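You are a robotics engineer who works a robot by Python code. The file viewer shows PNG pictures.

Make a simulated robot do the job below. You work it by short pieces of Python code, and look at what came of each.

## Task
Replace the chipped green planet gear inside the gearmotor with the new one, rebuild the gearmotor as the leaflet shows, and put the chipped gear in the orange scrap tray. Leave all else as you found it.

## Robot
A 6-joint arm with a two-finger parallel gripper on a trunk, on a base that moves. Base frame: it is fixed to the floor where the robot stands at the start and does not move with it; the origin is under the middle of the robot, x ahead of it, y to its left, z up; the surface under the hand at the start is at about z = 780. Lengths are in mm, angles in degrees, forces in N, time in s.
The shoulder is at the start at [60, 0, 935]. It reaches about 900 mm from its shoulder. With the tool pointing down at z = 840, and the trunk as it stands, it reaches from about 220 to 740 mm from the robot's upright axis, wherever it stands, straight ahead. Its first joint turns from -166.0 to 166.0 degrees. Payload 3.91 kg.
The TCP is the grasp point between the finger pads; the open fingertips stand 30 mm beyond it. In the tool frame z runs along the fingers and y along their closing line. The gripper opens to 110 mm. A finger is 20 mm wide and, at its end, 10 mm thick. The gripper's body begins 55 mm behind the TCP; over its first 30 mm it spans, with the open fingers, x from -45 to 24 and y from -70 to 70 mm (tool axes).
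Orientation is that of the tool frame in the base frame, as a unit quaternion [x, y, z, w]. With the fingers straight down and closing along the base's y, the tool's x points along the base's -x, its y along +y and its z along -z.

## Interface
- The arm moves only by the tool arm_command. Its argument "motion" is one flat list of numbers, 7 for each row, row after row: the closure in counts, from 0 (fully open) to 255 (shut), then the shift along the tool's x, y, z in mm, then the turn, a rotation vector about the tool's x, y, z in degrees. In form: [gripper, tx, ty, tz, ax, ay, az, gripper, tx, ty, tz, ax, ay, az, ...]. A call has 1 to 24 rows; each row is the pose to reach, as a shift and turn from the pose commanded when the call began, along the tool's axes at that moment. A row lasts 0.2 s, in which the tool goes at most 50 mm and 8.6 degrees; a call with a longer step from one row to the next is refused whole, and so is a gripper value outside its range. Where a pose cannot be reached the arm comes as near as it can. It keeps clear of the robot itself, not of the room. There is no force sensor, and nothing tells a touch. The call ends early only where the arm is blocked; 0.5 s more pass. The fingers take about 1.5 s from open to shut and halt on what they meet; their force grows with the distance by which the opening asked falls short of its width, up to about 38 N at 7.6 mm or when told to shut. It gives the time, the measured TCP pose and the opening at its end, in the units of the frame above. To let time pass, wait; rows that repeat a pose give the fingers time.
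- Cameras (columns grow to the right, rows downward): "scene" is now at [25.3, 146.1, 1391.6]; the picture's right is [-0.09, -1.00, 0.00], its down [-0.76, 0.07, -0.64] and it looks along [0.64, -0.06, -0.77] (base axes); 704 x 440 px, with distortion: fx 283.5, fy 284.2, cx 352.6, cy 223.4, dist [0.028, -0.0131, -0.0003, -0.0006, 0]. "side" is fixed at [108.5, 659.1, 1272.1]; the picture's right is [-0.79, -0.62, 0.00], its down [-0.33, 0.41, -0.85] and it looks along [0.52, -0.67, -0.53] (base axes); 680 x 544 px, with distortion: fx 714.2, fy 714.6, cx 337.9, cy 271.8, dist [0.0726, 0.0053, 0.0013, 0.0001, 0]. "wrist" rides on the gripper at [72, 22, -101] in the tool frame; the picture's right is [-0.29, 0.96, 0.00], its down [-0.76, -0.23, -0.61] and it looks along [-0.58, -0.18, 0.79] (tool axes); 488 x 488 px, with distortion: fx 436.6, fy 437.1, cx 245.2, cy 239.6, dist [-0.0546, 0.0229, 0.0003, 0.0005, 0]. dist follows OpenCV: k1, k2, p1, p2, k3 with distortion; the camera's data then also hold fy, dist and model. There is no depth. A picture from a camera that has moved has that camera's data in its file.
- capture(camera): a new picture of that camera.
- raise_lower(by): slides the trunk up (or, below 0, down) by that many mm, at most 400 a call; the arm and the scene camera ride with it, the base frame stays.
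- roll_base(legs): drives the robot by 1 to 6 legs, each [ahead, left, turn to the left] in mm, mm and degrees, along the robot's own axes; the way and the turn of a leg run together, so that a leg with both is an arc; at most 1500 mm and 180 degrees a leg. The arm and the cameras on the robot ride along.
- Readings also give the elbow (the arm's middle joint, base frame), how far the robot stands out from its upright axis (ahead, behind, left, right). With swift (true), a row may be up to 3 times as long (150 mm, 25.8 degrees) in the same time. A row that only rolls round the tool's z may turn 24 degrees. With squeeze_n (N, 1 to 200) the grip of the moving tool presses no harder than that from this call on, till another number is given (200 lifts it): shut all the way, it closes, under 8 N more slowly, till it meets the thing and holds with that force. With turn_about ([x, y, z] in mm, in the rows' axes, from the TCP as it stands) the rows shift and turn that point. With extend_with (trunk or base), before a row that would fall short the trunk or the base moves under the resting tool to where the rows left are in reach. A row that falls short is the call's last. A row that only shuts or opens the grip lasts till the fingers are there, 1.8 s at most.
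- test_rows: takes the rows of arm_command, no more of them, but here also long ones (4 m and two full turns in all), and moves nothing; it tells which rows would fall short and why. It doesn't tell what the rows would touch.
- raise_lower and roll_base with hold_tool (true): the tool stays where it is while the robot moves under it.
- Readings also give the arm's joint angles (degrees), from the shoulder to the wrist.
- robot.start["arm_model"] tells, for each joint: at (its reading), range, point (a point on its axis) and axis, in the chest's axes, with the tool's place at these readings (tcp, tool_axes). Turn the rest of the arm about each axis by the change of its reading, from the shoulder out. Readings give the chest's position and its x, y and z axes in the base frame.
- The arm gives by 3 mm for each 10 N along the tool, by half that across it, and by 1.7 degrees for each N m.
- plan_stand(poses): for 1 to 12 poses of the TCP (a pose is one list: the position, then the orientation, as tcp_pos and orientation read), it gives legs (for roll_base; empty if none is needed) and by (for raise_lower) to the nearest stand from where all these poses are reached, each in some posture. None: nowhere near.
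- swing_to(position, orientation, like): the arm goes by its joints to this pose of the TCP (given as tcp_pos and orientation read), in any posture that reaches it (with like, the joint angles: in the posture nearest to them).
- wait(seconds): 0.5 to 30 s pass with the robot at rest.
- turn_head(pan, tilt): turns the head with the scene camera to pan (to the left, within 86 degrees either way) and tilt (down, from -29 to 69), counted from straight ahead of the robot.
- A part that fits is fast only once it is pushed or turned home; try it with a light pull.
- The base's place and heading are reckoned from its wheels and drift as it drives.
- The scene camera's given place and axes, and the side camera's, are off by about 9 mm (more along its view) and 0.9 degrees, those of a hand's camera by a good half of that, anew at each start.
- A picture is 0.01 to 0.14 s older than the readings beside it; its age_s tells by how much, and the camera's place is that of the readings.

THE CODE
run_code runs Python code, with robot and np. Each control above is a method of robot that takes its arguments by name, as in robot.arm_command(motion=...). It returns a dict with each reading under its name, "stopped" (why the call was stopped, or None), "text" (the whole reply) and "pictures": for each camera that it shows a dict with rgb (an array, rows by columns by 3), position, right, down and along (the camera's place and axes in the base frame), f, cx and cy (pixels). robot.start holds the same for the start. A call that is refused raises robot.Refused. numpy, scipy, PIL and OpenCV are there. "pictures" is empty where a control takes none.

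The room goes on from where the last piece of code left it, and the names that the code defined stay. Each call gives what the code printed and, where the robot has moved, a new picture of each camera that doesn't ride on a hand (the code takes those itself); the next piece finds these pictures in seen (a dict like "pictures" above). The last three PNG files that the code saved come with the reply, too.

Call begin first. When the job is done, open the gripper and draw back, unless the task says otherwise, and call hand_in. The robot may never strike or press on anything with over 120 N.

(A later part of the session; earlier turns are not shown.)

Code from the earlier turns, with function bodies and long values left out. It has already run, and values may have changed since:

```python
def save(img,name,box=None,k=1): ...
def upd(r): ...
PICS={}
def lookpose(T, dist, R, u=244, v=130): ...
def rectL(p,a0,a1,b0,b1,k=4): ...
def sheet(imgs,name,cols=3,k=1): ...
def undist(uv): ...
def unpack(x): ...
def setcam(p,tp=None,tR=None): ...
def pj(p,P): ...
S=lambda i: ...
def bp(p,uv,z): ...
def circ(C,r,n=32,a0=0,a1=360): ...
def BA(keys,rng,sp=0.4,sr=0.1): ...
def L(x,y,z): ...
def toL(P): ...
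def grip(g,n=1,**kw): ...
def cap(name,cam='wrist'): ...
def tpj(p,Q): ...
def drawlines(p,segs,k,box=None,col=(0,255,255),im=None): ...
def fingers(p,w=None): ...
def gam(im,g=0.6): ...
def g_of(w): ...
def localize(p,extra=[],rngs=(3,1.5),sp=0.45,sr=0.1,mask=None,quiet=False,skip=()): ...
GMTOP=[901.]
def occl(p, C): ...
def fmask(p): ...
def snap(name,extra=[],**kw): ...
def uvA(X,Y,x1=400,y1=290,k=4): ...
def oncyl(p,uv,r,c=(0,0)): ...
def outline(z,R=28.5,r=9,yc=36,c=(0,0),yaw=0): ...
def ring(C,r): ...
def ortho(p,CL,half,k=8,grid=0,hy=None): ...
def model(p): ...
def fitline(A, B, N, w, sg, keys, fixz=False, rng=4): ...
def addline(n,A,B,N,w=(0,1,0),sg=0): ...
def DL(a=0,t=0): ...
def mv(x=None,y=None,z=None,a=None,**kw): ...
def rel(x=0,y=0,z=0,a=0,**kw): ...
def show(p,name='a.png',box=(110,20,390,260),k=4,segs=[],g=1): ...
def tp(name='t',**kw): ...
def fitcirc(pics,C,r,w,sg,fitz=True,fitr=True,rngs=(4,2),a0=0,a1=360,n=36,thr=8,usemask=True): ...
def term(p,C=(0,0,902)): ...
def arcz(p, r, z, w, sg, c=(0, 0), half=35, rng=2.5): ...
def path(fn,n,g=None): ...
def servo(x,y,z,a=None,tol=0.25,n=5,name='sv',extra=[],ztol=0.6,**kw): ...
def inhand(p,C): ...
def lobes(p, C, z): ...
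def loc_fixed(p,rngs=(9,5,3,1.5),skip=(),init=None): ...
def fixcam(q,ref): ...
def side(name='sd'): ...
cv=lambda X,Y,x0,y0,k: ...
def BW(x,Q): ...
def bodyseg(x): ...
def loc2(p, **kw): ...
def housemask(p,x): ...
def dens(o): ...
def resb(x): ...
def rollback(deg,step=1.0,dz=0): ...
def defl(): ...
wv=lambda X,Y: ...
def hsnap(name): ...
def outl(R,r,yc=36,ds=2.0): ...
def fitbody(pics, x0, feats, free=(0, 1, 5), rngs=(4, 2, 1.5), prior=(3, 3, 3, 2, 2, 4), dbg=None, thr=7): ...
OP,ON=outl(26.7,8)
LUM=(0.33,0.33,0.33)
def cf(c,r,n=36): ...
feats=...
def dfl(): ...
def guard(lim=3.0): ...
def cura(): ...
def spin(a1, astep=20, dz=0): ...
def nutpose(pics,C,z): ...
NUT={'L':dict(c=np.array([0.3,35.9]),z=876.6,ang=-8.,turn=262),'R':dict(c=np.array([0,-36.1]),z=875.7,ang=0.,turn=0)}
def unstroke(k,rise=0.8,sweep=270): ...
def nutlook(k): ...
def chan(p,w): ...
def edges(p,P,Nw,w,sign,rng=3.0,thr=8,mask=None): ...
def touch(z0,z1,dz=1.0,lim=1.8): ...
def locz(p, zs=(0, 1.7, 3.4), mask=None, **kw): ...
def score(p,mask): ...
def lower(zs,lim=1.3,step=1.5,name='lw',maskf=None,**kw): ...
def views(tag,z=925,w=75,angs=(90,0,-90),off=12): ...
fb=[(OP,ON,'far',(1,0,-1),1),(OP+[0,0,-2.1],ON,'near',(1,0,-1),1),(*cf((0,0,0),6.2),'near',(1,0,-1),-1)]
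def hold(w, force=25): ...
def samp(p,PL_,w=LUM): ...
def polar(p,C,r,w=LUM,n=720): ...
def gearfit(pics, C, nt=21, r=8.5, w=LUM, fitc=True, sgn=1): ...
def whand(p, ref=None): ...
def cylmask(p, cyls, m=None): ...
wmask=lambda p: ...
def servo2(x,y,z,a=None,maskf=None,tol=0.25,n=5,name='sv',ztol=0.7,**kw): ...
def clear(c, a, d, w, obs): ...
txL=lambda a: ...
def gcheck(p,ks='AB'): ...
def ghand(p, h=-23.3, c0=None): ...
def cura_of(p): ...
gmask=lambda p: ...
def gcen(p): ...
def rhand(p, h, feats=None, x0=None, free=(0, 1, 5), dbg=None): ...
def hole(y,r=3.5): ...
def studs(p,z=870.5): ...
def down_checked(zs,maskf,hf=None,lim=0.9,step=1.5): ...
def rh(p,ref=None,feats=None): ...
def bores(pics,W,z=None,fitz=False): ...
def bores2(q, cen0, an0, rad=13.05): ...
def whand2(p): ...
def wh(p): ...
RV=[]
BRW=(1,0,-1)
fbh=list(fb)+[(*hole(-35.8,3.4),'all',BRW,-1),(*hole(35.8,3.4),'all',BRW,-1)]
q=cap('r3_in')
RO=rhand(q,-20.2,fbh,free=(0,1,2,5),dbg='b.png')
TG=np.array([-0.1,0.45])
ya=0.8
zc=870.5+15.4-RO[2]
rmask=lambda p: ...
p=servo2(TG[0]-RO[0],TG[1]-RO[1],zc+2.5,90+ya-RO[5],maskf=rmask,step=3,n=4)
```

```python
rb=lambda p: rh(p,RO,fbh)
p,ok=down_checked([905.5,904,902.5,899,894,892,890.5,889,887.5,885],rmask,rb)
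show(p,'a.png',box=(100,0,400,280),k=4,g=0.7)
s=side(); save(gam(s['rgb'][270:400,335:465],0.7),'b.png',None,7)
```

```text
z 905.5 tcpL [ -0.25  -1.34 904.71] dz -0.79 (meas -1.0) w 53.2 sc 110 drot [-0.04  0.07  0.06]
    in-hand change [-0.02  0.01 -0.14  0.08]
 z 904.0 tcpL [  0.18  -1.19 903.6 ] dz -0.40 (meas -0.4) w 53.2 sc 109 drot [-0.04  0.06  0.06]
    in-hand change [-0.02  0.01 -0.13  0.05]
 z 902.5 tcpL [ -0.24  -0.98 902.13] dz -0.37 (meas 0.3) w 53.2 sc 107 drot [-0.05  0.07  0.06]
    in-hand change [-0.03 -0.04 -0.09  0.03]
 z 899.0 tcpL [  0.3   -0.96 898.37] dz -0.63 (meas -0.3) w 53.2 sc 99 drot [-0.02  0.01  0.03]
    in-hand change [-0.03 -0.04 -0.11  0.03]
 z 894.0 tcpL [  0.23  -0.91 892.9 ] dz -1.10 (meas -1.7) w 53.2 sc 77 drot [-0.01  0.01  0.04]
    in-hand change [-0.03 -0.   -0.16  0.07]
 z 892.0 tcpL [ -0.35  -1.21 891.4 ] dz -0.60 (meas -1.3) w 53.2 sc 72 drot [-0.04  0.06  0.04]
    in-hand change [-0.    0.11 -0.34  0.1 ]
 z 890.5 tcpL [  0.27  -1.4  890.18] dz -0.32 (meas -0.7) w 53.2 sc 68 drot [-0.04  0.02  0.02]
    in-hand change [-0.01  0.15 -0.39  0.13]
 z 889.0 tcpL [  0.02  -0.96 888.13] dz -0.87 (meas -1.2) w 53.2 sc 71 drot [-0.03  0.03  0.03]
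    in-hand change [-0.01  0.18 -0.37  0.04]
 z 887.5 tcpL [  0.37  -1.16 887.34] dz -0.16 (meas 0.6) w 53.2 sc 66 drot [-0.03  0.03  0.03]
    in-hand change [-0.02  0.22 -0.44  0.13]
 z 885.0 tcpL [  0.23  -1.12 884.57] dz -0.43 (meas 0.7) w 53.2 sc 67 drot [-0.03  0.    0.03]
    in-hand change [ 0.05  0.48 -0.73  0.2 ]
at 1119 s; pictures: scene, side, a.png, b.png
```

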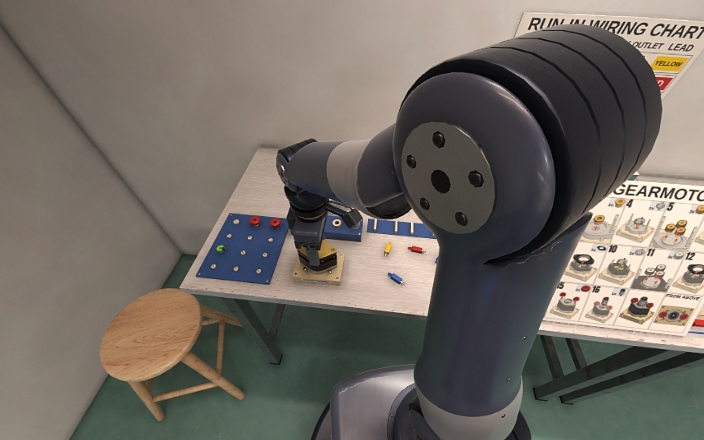

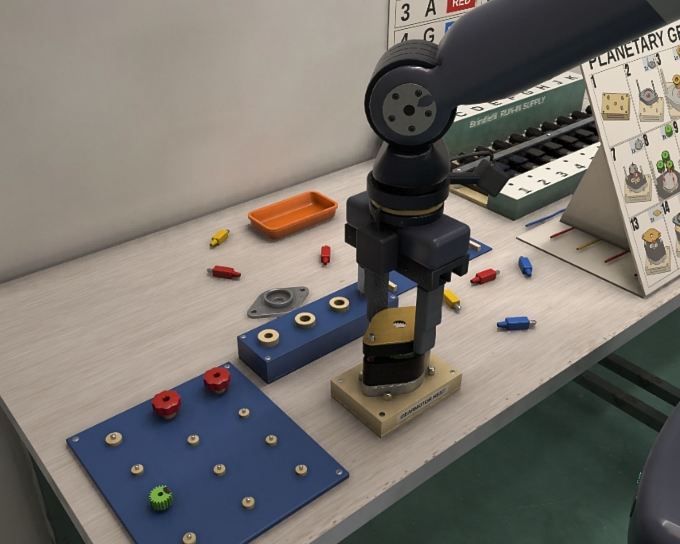

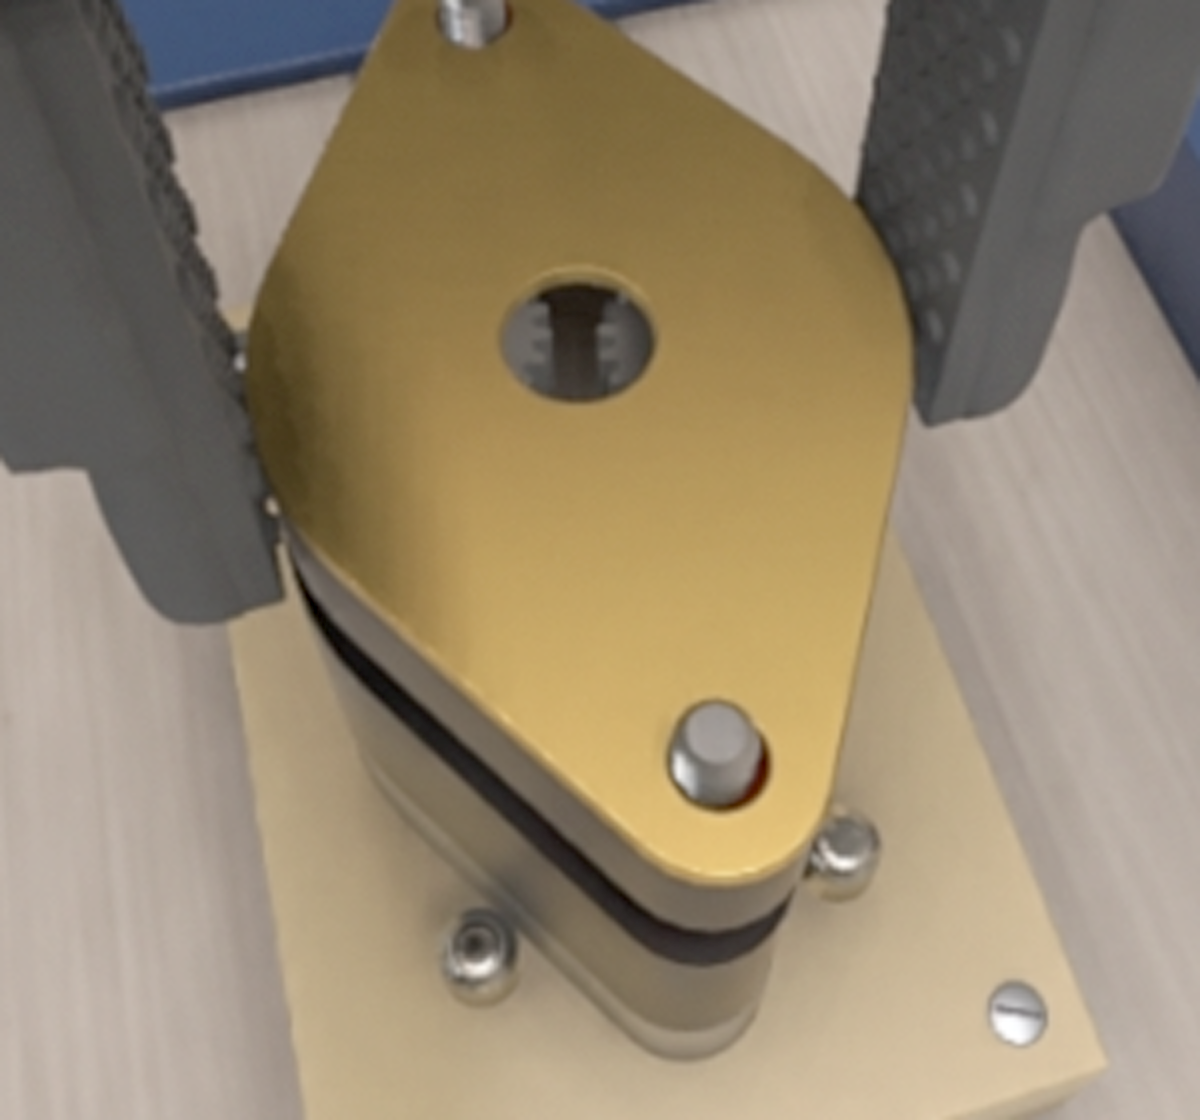

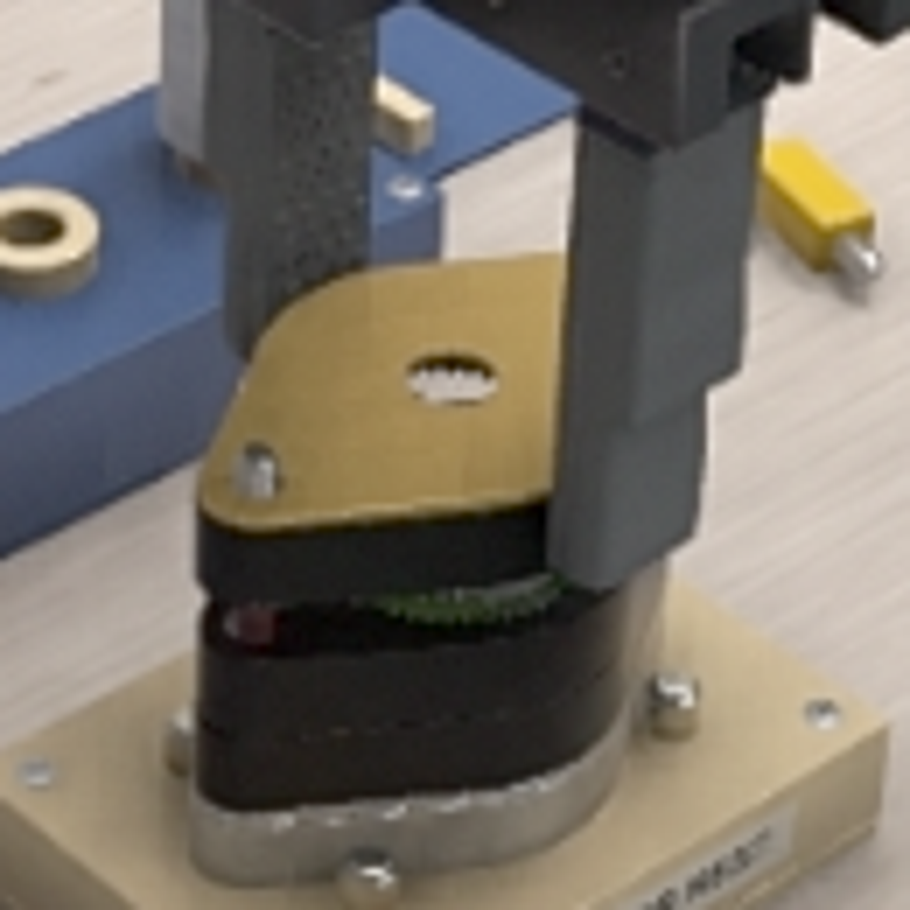

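```python
rel(-0.3,0.4,-1,quiet=True)
p,ok=down_checked([882,879,877.3,876.4],rmask,None)
i0=show(p,None,box=(100,0,400,280),k=3,g=0.7)
if ok or toL(p['etp'])[2]<877.6:
    print(grip(g_of(66),n=2)); mv(z=895,step=5,quiet=True); GMTOP[0]=856.4
    B3=views('b3v',z=912,w=75,angs=(90,0,-90),off=14)
    BR=fitbody(B3,[-0.2,0.3,856.4,0,0,0.9],fb,free=(0,1,2,3,4,5))
    sheet([gam(ortho(q,(0,y,870.5),6,30,grid=2),0.8) for y in (35.7,-35.7) for q in B3],'b.png',cols=3)
    sheet([i0,show(B3[1],None,box=(100,0,400,280),k=3,g=0.7)],'a.png',cols=2)
```

```text
z 882.0 tcpL [ -0.19  -0.58 882.06] dz 0.06 (meas -0.1) w 53.2 sc 73 drot [-0.03  0.02  0.07]
 z 879.0 tcpL [ -0.19  -0.46 878.71] dz -0.29 (meas -0.2) w 53.2 sc 70 drot [-0.01  0.    0.02]
 z 877.3 tcpL [ -0.32  -0.55 877.22] dz -0.08 (meas 1.2) w 53.2 sc 69 drot [-0.01 -0.   -0.03]
 z 876.4 tcpL [ -0.37  -0.87 876.23] dz -0.17 (meas -0.6) w 53.2 sc 68 drot [ 0.   -0.05 -0.04]
66.2
fit [ -0.34   0.28 856.46   0.11  -0.15   1.17] n 293 rms 0.54 sd [0.02 0.03 0.04 0.11 0.14 0.08]
at 1136 s; pictures: scene, side, b.png, a.png
```

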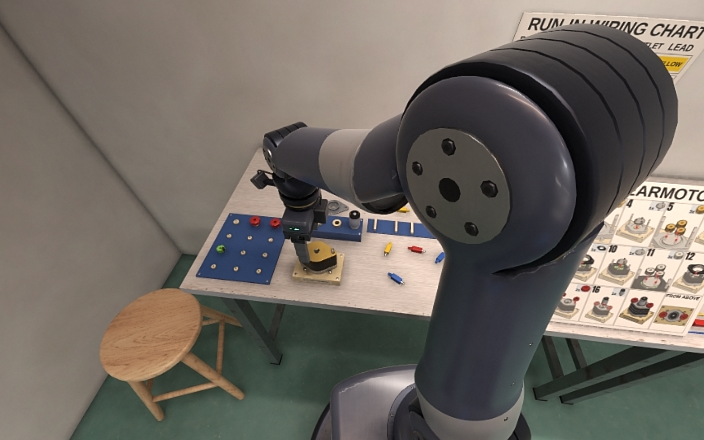

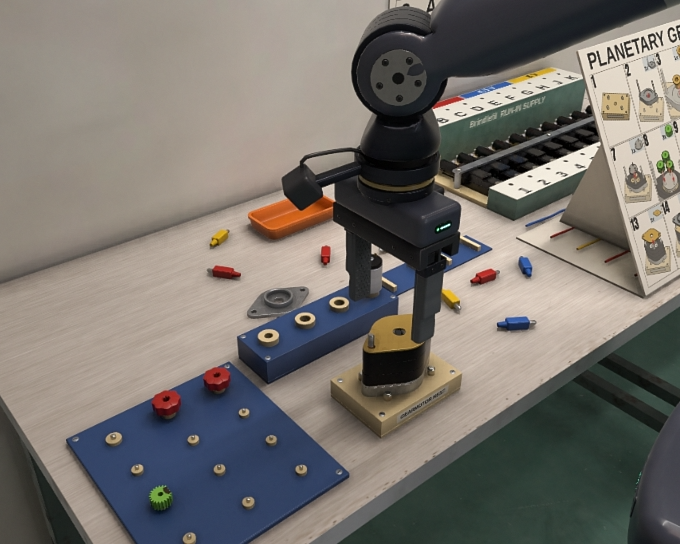

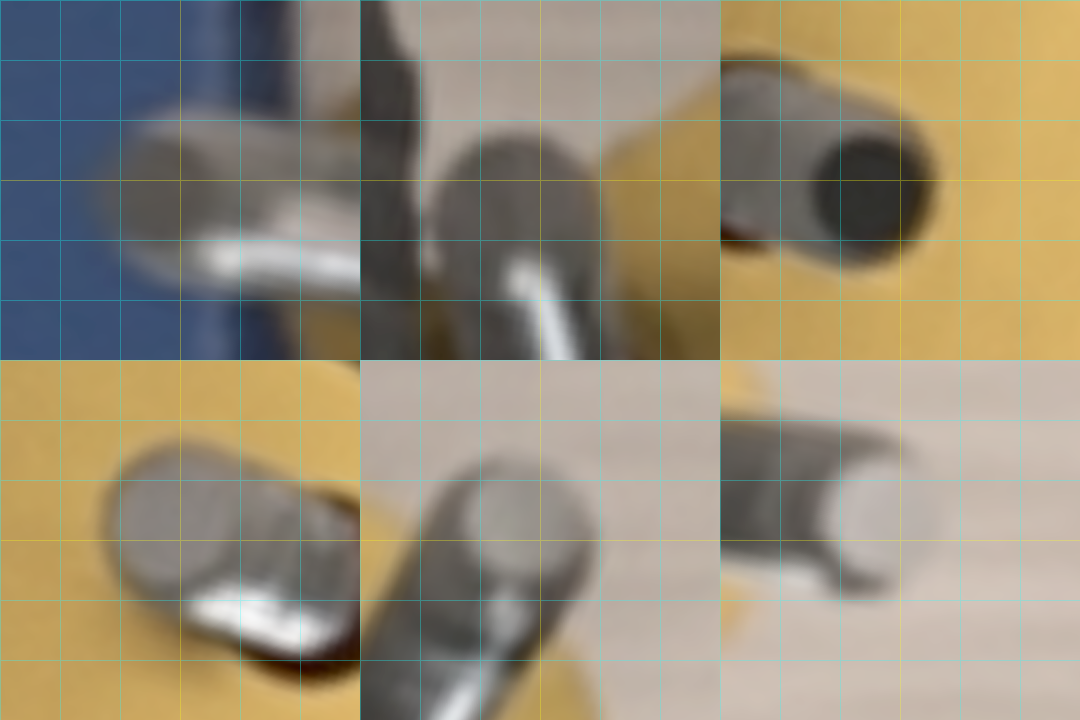

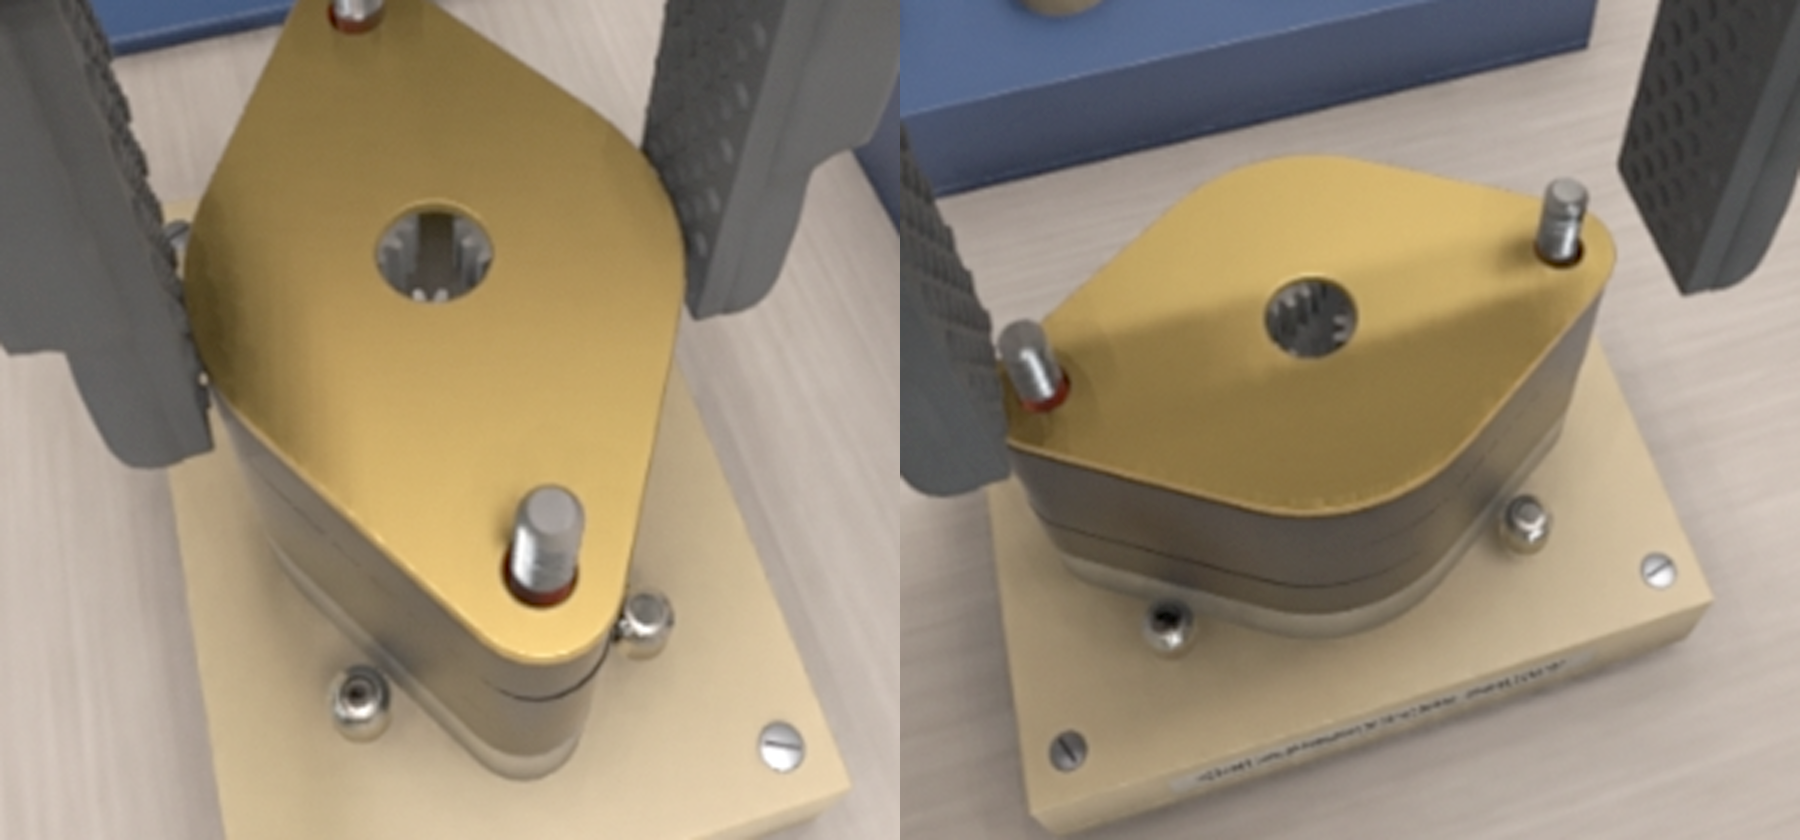

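```python
for n in ['c%d'%i for i in range(9)]:
    if n in PICS: print(n,toL(PICS[n]['cpos']),round(cura_of(PICS[n]),1),PICS[n]['w'],toL(PICS[n]['etp']))
print([[np.shape(u) if np.ndim(u)>1 else u for u in f] for f in feats],[f[0][0] for f in feats])
spin(0); spin(90); grip(g_of(48)); mv(200,0,915,step=25,quiet=True); mv(z=850,step=15,quiet=True); upd(robot.wait(seconds=0.5)); p=cap('cv0')
sheet([show(q,None,box=(80,0,420,300),k=2,g=0.8) for q in (p,PICS['c2'],PICS['c5'],PICS['c7'])],'a.png',cols=2)
```

```text
c0 [-15.  -0. 930.] 0.0 69.5 [-15.32  -0.54 929.68]
c1 [ -0.  10. 930.] -90.0 69.5 [ -0.02  10.51 930.31]
c2 [  0. -10. 930.] 90.0 69.5 [ -0.06  -9.97 929.53]
c3 [ -1.53  -0.88 896.61] 90.5 46.5 [ -1.32  -0.61 896.1 ]
c4 [ -1.53  -0.88 893.3 ] 90.5 33.9 [ -0.91  -0.59 892.79]
c5 [ -1.53  -0.88 896.3 ] 90.5 33.9 [ -0.92  -0.43 895.66]
c6 [ -1.53  -0.88 921.3 ] 90.5 33.9 [ -1.35  -1.2  921.13]
c7 [200.   0. 850.] 90.0 33.9 [200.   0. 850.]
c8 [200.   0. 813.] 90.0 45.7 [200.   0. 813.]
[[(104, 3), (104, 3), 'all', (0.33, 0.33, 0.33), 0], [(36, 3), (36, 3), 'near', (0.33, 0.33, 0.33), 0], [(36, 3), (36, 3), 'near', (0.33, 0.33, 0.33), 0], [(104, 3), (104, 3), 'near', (1, 0, -1), 0]] [array([ 22.82, -13.87,  60.2 ]), array([17.1,  0. , 66.8]), array([ 6.2,  0. , 60.2]), array([ 22.82, -13.87,  53.6 ])]
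at 1144 s; pictures: scene, side, a.png
```

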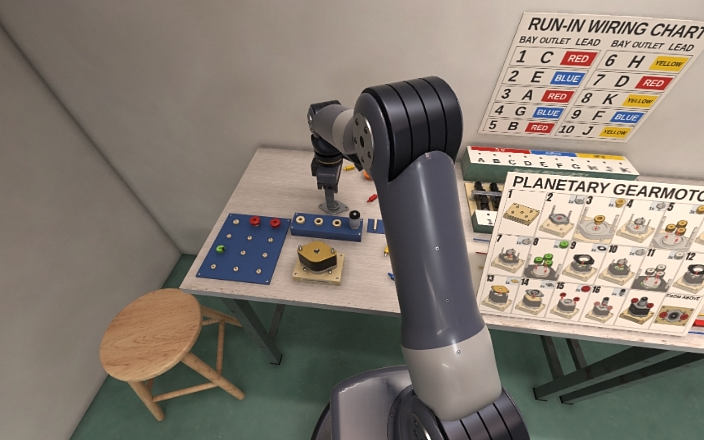

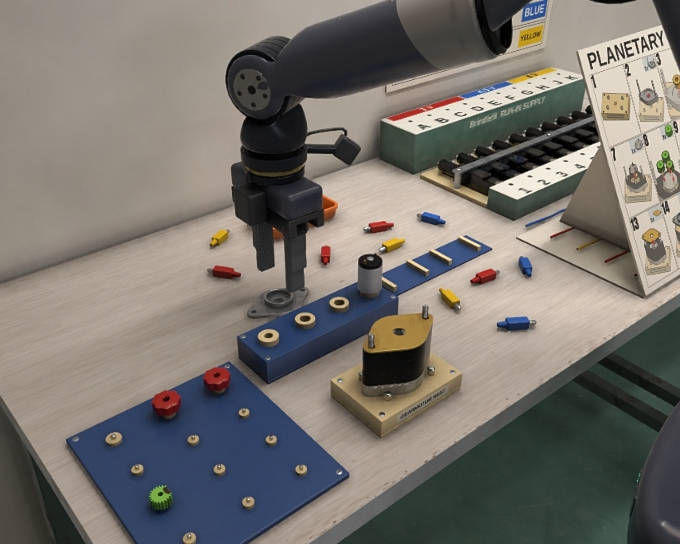

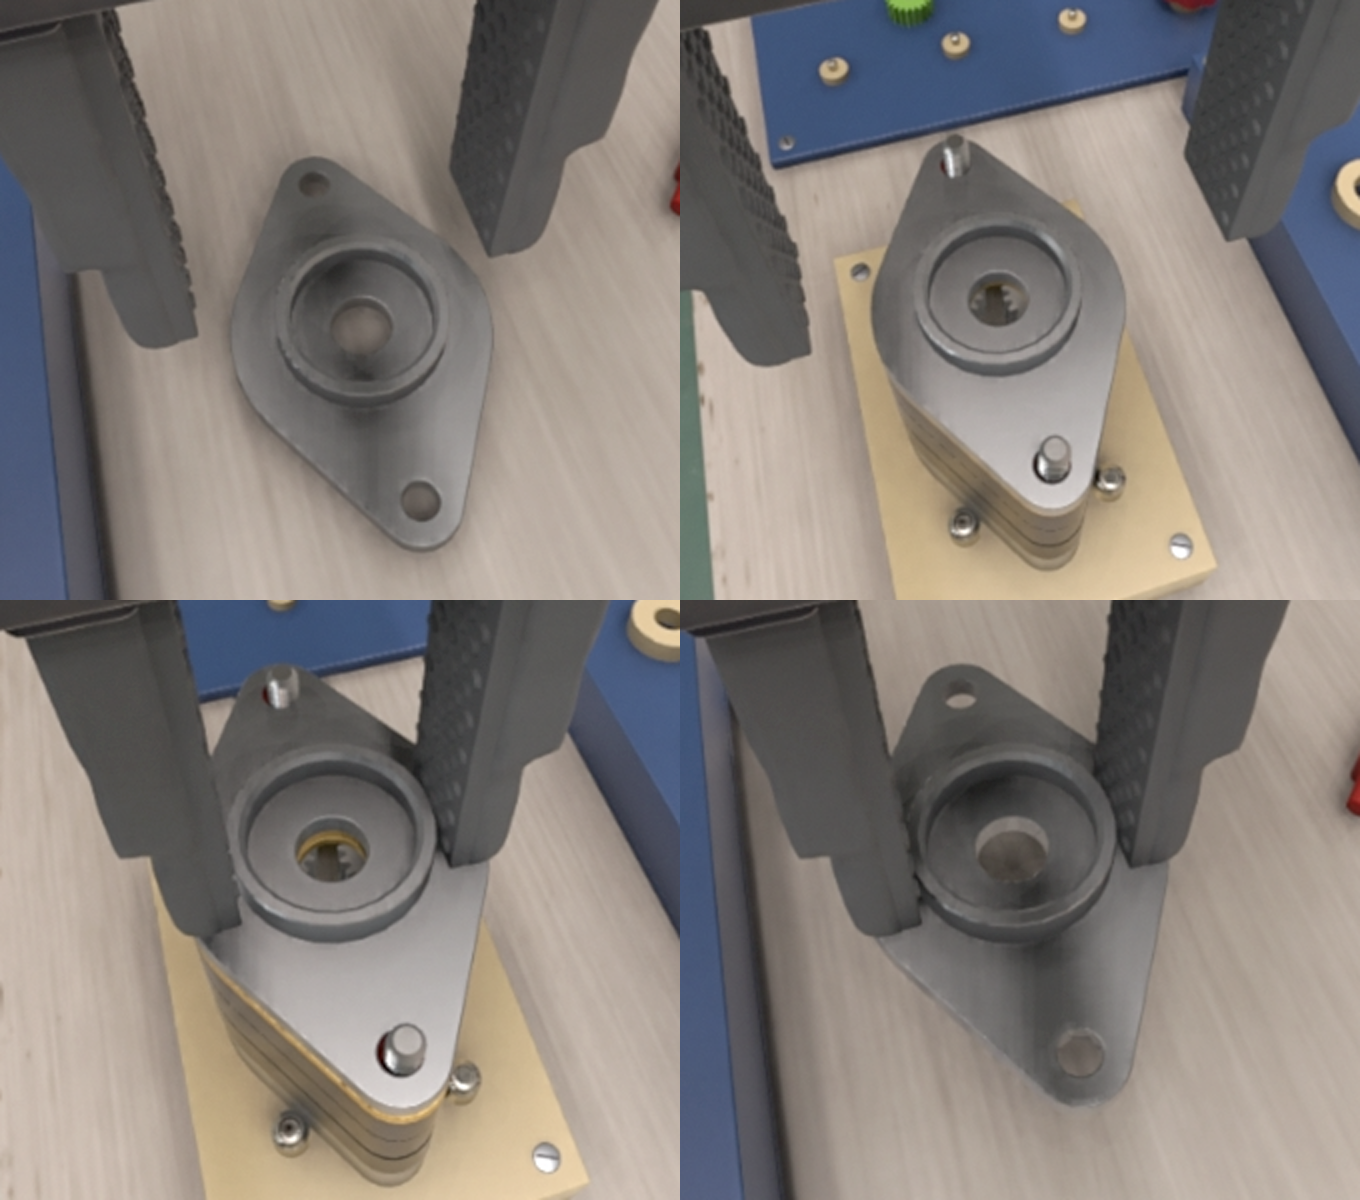

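```python
def cz(r,z,y=0,n=36):
    P,N=circ(np.array([0,y,z],float),r,n); return P,N
fc=[(OP,ON,'far',LUM,0),(*cz(17.1,6.6),'all',LUM,0),(*cz(6.2,0),'near',LUM,0),(*cz(3.45,0,-35.8,24),'all',LUM,0),(*cz(3.45,0,35.8,24),'all',LUM,0)]
rhand(PICS['c4'],-32.1,fc,free=(0,1,2,5)); rhand(PICS['c6'],-32.1,fc,free=(0,1,2,5)); rhand(PICS['c7'],-32.1,fc,free=(0,1,2,5),dbg='b.png'); rhand(PICS['c8'],-31.5,fc,free=(0,1,2,5))
o=rhand(p,783.3-850,fc,free=(0,1,2,5))
mv(z=822,step=6,quiet=True); upd(robot.wait(seconds=0.5)); p=cap('cv1'); o=rhand(p,o[2]+28,fc,free=(0,1,2,5),dbg='a.png')
```

```text
fit [ -1.74  -0.74 861.65   0.     0.     0.54] n 91 rms 0.87 sd [0.05 0.09 0.18 0.09]
   rel [ -0.21   0.15 -31.65   0.     0.     0.04]
fit [ -1.9   -1.18 890.49   0.     0.     0.87] n 88 rms 0.89 sd [0.05 0.09 0.18 0.09]
   rel [ -0.37  -0.29 -30.81   0.     0.     0.37]
fit [199.99   0.08 818.33   0.     0.     0.42] n 84 rms 0.64 sd [0.04 0.08 0.14 0.07]
   rel [ -0.01   0.08 -31.67   0.     0.     0.42]
fit [198.8   -1.36 782.44   0.     0.     0.55] n 23 rms 0.91 sd [0.09 0.17 0.29 0.15]
   rel [ -1.2   -1.36 -30.56   0.     0.     0.55]
fit [199.56   0.16 782.06   0.     0.     0.34] n 26 rms 0.95 sd [0.1  0.19 0.41 0.16]
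   rel [ -0.44   0.16 -67.94   0.     0.     0.34]
fit [199.42  -1.74 783.86   0.     0.     0.5 ] n 27 rms 0.87 sd [0.08 0.18 0.31 0.13]
   rel [ -0.58  -1.74 -38.14   0.     0.     0.5 ]
at 1146 s; pictures: scene, side, b.png, a.png
```

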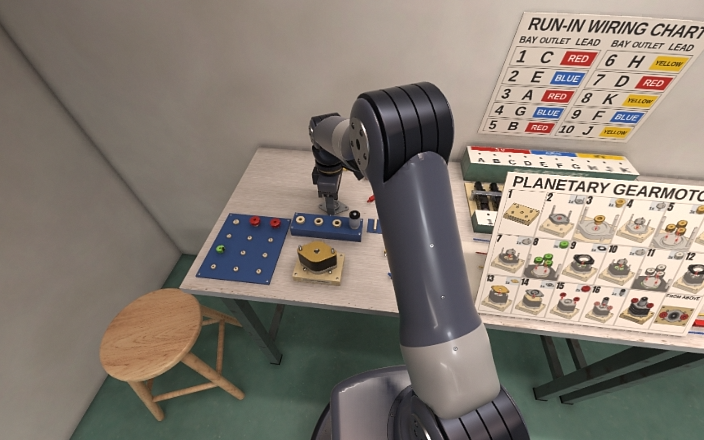

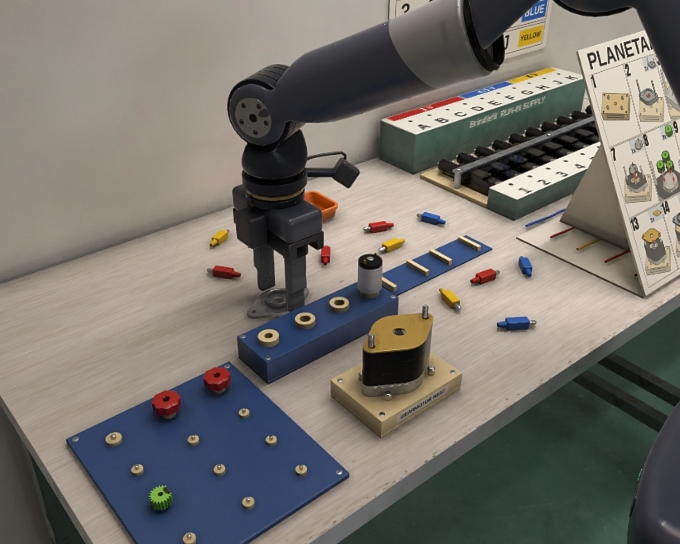

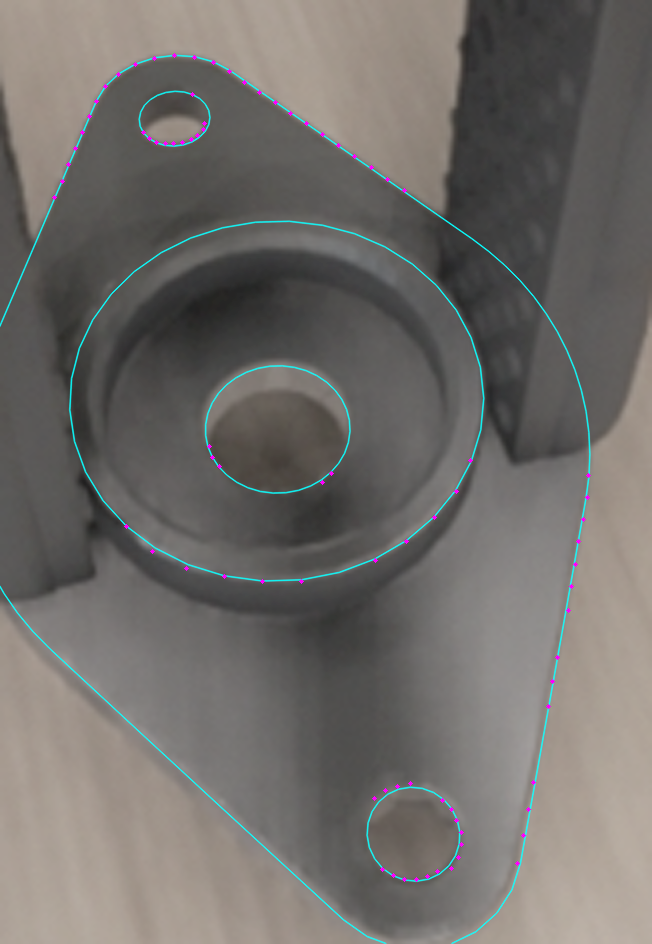

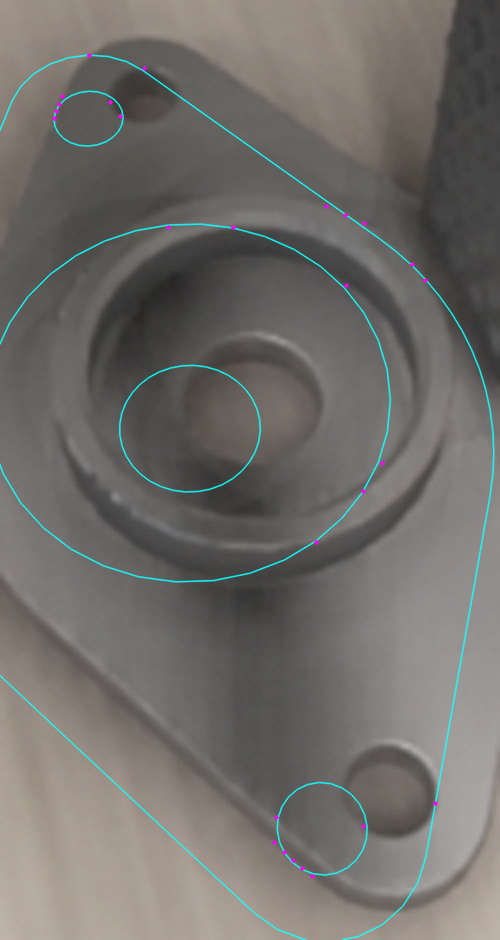

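```python
rhand(PICS['c8'],0,fc,x0=np.array([5.5,0.5,-30.5,0,0,0.4]),free=(0,1,2,5))
o1=rhand(PICS['cv0'],0,fc,x0=np.array([5.5,0.5,-67,0,0,0.4]),free=(0,1,2,5))
o=rhand(p,0,fc,x0=np.array([5.5,0.5,-39,0,0,0.4]),free=(0,1,2,5),dbg='a.png'); defl()
```

```text
fit [204.71   0.15 781.52   0.     0.     0.47] n 105 rms 0.80 sd [0.04 0.08 0.14 0.06]
   rel [  4.71   0.15 -31.48   0.     0.     0.47]
fit [205.62   0.13 784.04   0.     0.     0.23] n 121 rms 0.77 sd [0.04 0.09 0.18 0.07]
   rel [  5.62   0.13 -65.96   0.     0.     0.23]
fit [205.35  -0.46 783.48   0.     0.     0.22] n 114 rms 0.75 sd [0.04 0.07 0.14 0.08]
   rel [  5.35  -0.46 -38.52   0.     0.     0.22]
defl L [-0.53  0.43 -1.1 ] rot [0.07 0.09 0.11]
at 1146 s; pictures: a.png
```

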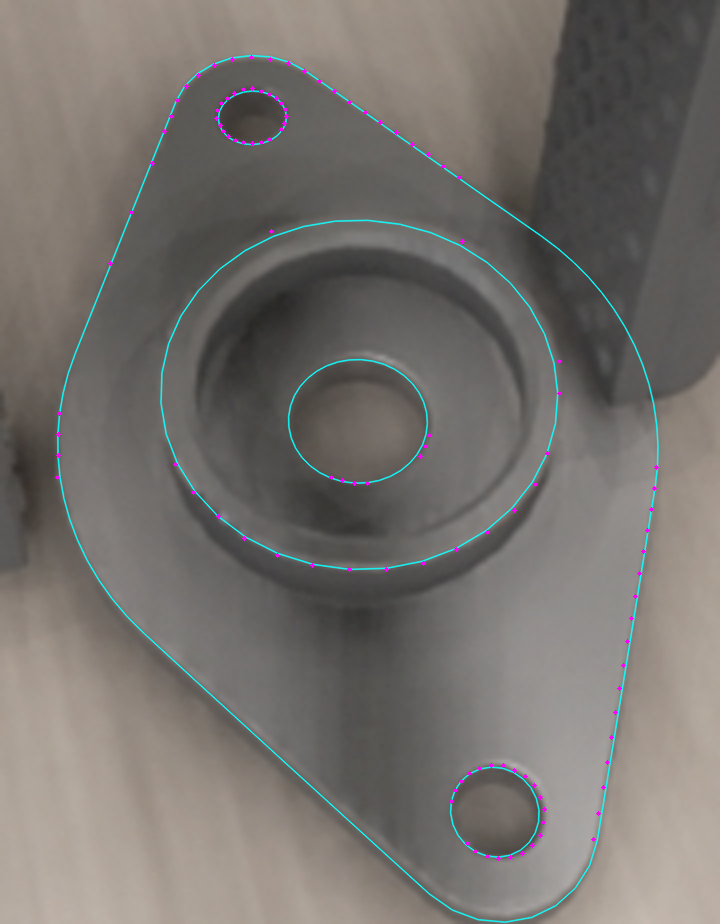

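```python
mv(205.35,-0.3,822,quiet=True); mv(z=816.0,step=2,quiet=True); upd(robot.wait(seconds=0.5)); p=cap('cv2'); o=rhand(p,-32.4,fc,free=(0,1,2,5))
assert abs(o[0])<1.2 and abs(o[1])<1.5 and -33.6<o[2]<-31.3
print(grip(g_of(38),squeeze_n=7)); print(grip(g_of(31),n=3,squeeze_n=7)); print(hold(34,25))
mv(z=826,step=3,quiet=True); upd(robot.wait(seconds=0.5)); q=cap('cv3'); o=rhand(q,o[2],fc,free=(0,1,2,5))
mv(z=925,step=15,quiet=True); mv(0,0.6,925,step=20,quiet=True); upd(robot.wait(seconds=0.5)); q=cap('cv4'); RO=rhand(q,o[2],fc,free=(0,1,2,3,4,5)); RO=rhand(q,o[2],fc,free=(0,1,2,5),dbg='a.png')
```

```text
fit [205.85  -0.35 783.6    0.     0.     0.45] n 104 rms 0.71 sd [0.04 0.07 0.13 0.07]
   rel [  0.5   -0.05 -32.4    0.     0.     0.45]
38.2
34.4
34.1
fit [205.28  -0.   793.46   0.     0.     0.34] n 80 rms 0.65 sd [0.04 0.08 0.14 0.07]
   rel [ -0.07   0.3  -32.54   0.     0.     0.34]
fit [ -0.47   0.23 893.97  -0.75  -0.17   0.45] n 78 rms 0.66 sd [0.08 0.14 0.32 0.25 0.47 0.1 ]
   rel [ -0.47  -0.37 -31.03  -0.75  -0.17   0.45]
fit [ -0.36   0.71 892.93   0.     0.     0.43] n 85 rms 0.84 sd [0.06 0.09 0.19 0.1 ]
   rel [ -0.36   0.11 -32.07   0.     0.     0.43]
at 1157 s; pictures: scene, side, a.png
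```

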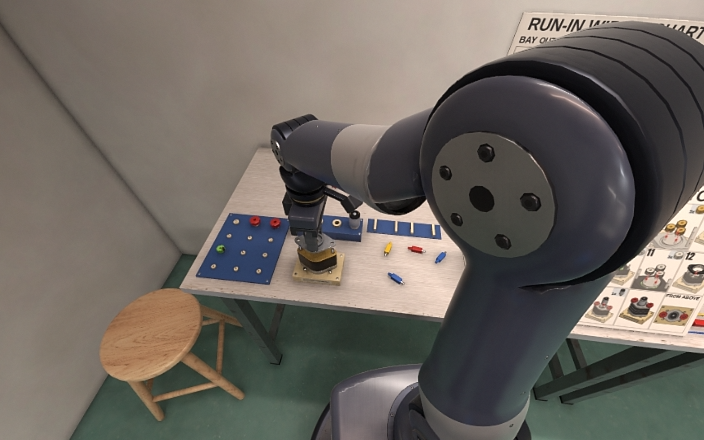

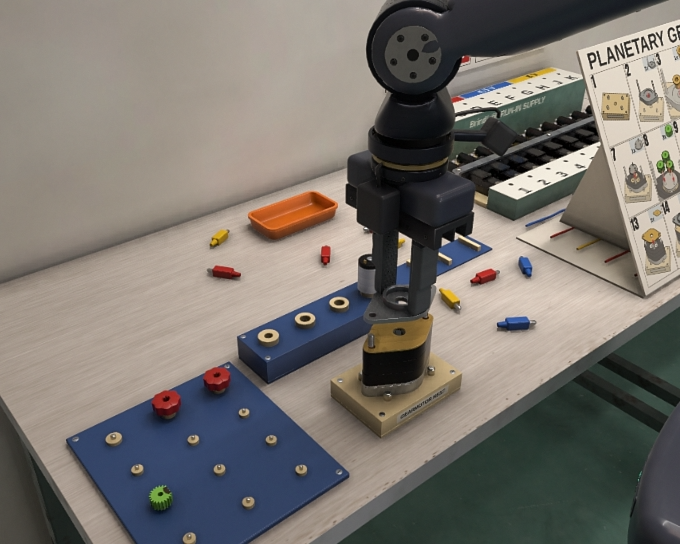

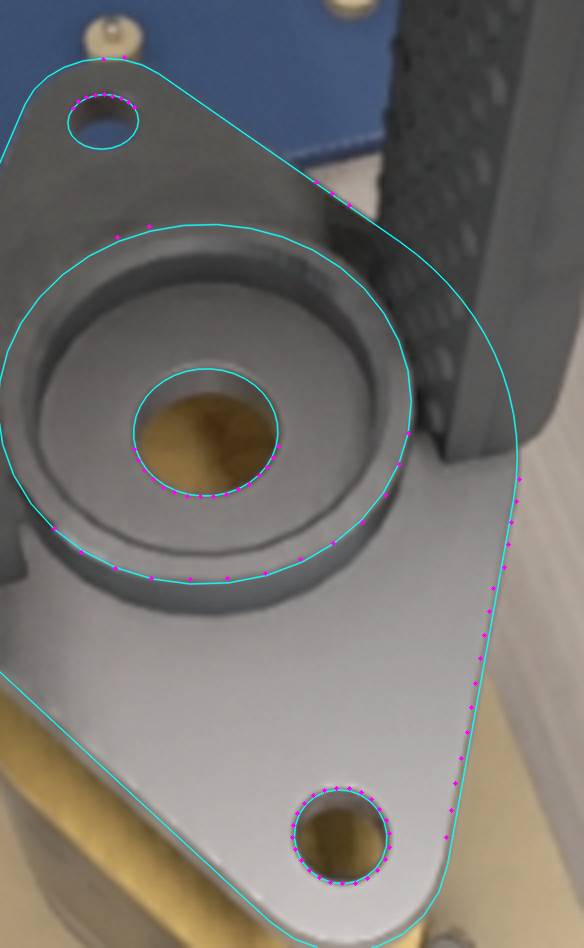

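```python
cmask=lambda p: cylmask(p,[((0,0),28,-38,-25),((0,20),19,-38,-31),((0,-20),19,-38,-31),((0,36),9.5,-38,-31),((0,-36),9.5,-38,-31)])
p=servo2(0.3,0.4,910,90.4,maskf=cmask,step=3,n=4); i0=show(p,None,box=(100,0,400,280),k=3,g=0.8)
rc=lambda p: rh(p,RO,fc) and False
p,ok=down_checked([907.5,906,904.5,903,900],cmask,rc)
sheet([i0,show(p,None,box=(100,0,400,280),k=3,g=0.8)],'a.png',cols=2)
```

```text
servo 0 tcpL [  0.09   0.46 909.72] cmd [  0.3   0.4 910. ] drot [0.13 0.16 0.21]
 z 907.5 tcpL [  0.02   0.63 907.23] dz -0.27 (meas 0.5) w 34.1 sc 136 drot [0.16 0.14 0.2 ]
    in-hand change [-0.    0.04 -0.   -0.13]
 z 906.0 tcpL [  0.34   0.4  905.66] dz -0.34 (meas 0.4) w 34.1 sc 137 drot [0.15 0.15 0.2 ]
    in-hand change [ 0.07  0.06 -0.05 -0.12]
 z 904.5 tcpL [ -0.31   0.12 904.05] dz -0.45 (meas -0.2) w 34.1 sc 132 drot [0.11 0.14 0.18]
    in-hand change [ 0.09  0.1  -0.13 -0.19]
 z 903.0 tcpL [  0.03  -0.13 902.32] dz -0.68 (meas -1.2) w 34.1 sc 137 drot [0.13 0.13 0.2 ]
    in-hand change [ 0.07  0.04  0.02 -0.19]
 z 900.0 tcpL [  0.49   0.01 900.41] dz 0.41 (meas 1.1) w 34.1 sc 132 drot [0.15 0.14 0.19]
    in-hand change [-0.2  -0.04  0.49  0.07]
at 1165 s; pictures: scene, side, a.png
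```

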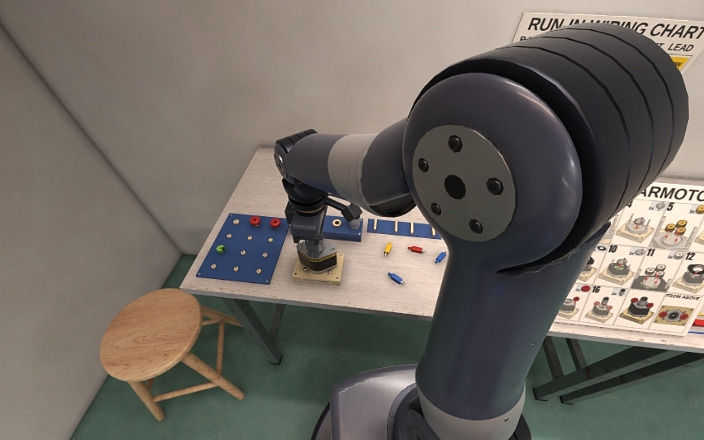

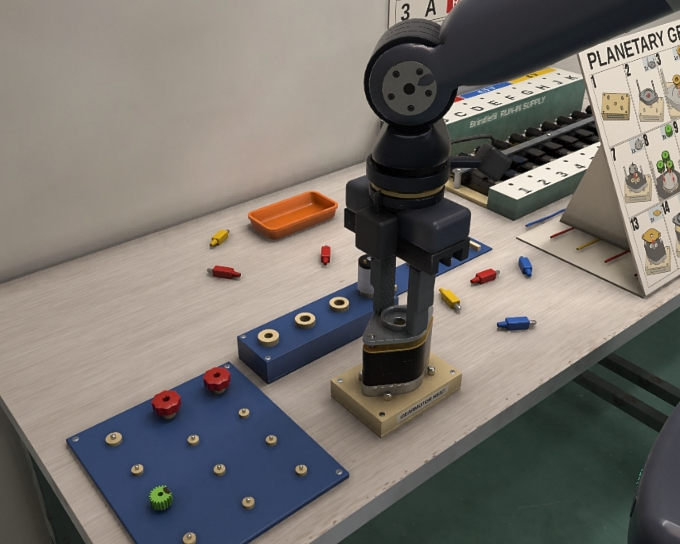

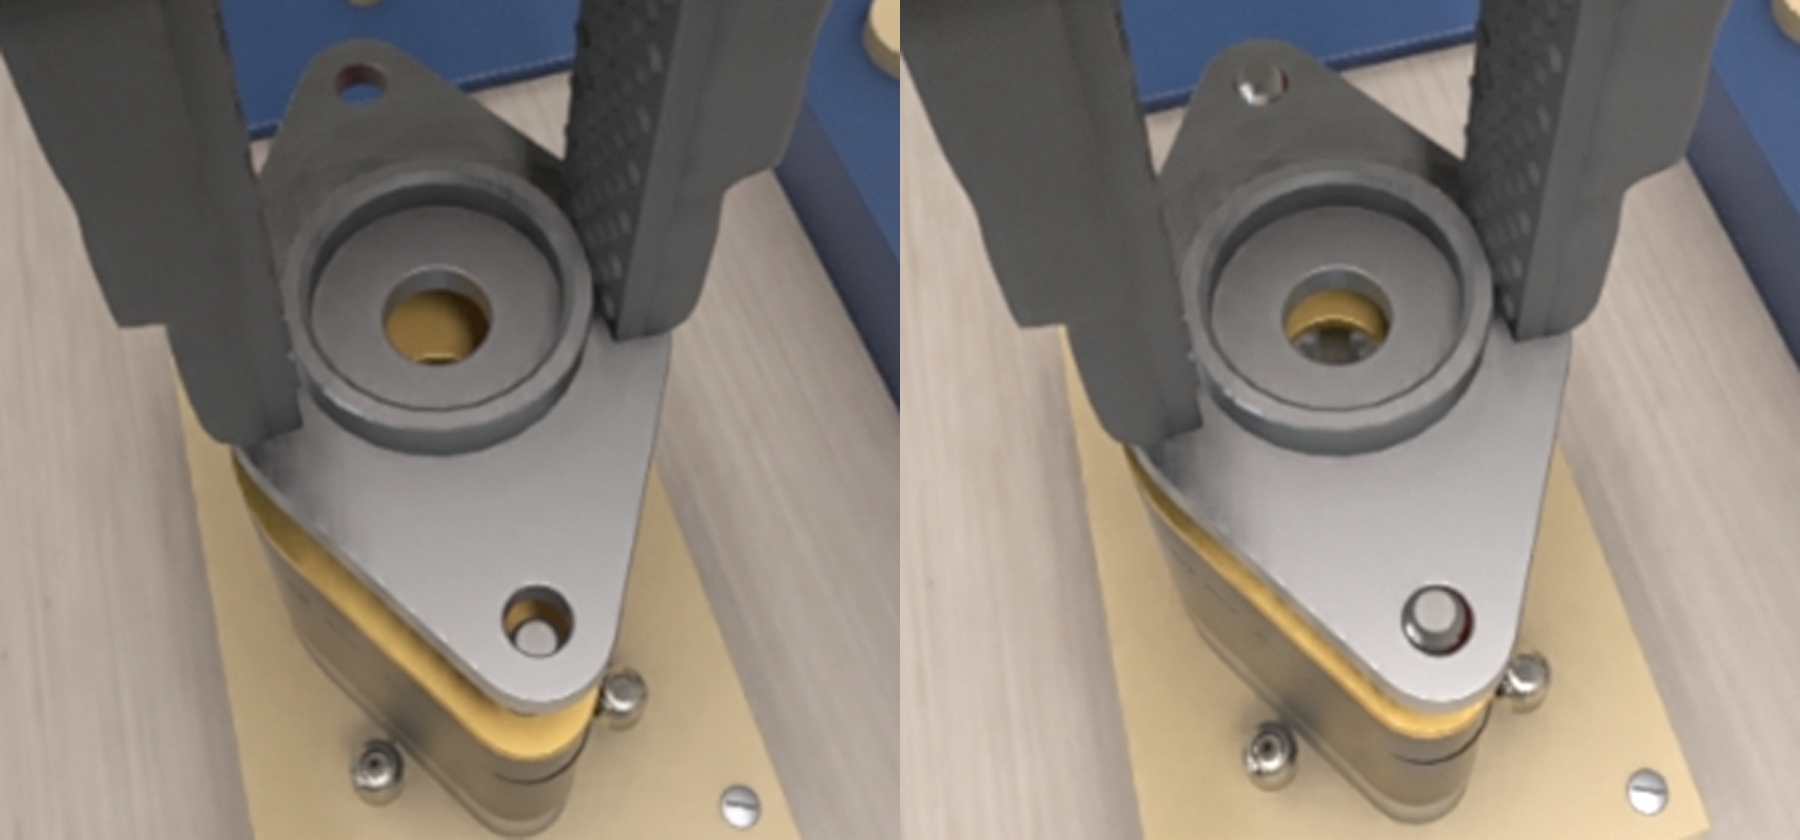

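```python
rel(-0.4,0.3,-1,quiet=True)
p,ok=down_checked([896.5,894.6,893.7],cmask,None)
print(grip(g_of(44),n=2)); mv(z=905,step=3,quiet=True); GMTOP[0]=861
CV=views('cvv',z=920,w=75,angs=(90,0,-90),off=14)
CVp=fitbody(CV,[-0.2,0.4,860.9,0,0,0.9],fc,free=(0,1,2,3,4,5),dbg='a.png')
sheet([gam(ortho(q,(0,y,870.5),6,30,grid=2),0.8) for y in (36,-36) for q in CV],'b.png',cols=3)
print(NUT)
```

```text
z 896.5 tcpL [ -0.19   0.71 895.36] dz -1.14 (meas -1.8) w 34.1 sc 118 drot [0.03 0.06 0.18]
 z 894.6 tcpL [ -0.41   0.81 894.01] dz -0.59 (meas -0.7) w 34.1 sc 121 drot [-0.    0.03  0.15]
 z 893.7 tcpL [ -0.35   0.75 893.45] dz -0.25 (meas -0.2) w 34.1 sc 118 drot [0.02 0.06 0.19]
44.0
fit [  0.05   1.04 861.01   0.06  -0.5    1.12] n 336 rms 0.76 sd [0.02 0.03 0.04 0.1  0.17 0.07]
{'L': {'c': array([-1.45, 35.42]), 'z': np.float64(879.5154490676242), 'ang': np.float64(-10.550710153544468), 'turn': 1612}, 'R': {'c': array([  0.64, -36.29]), 'z': 879.6, 'ang': np.float64(0.6809442467018983), 'turn': 1620}}
at 1179 s; pictures: scene, side, b.png
```

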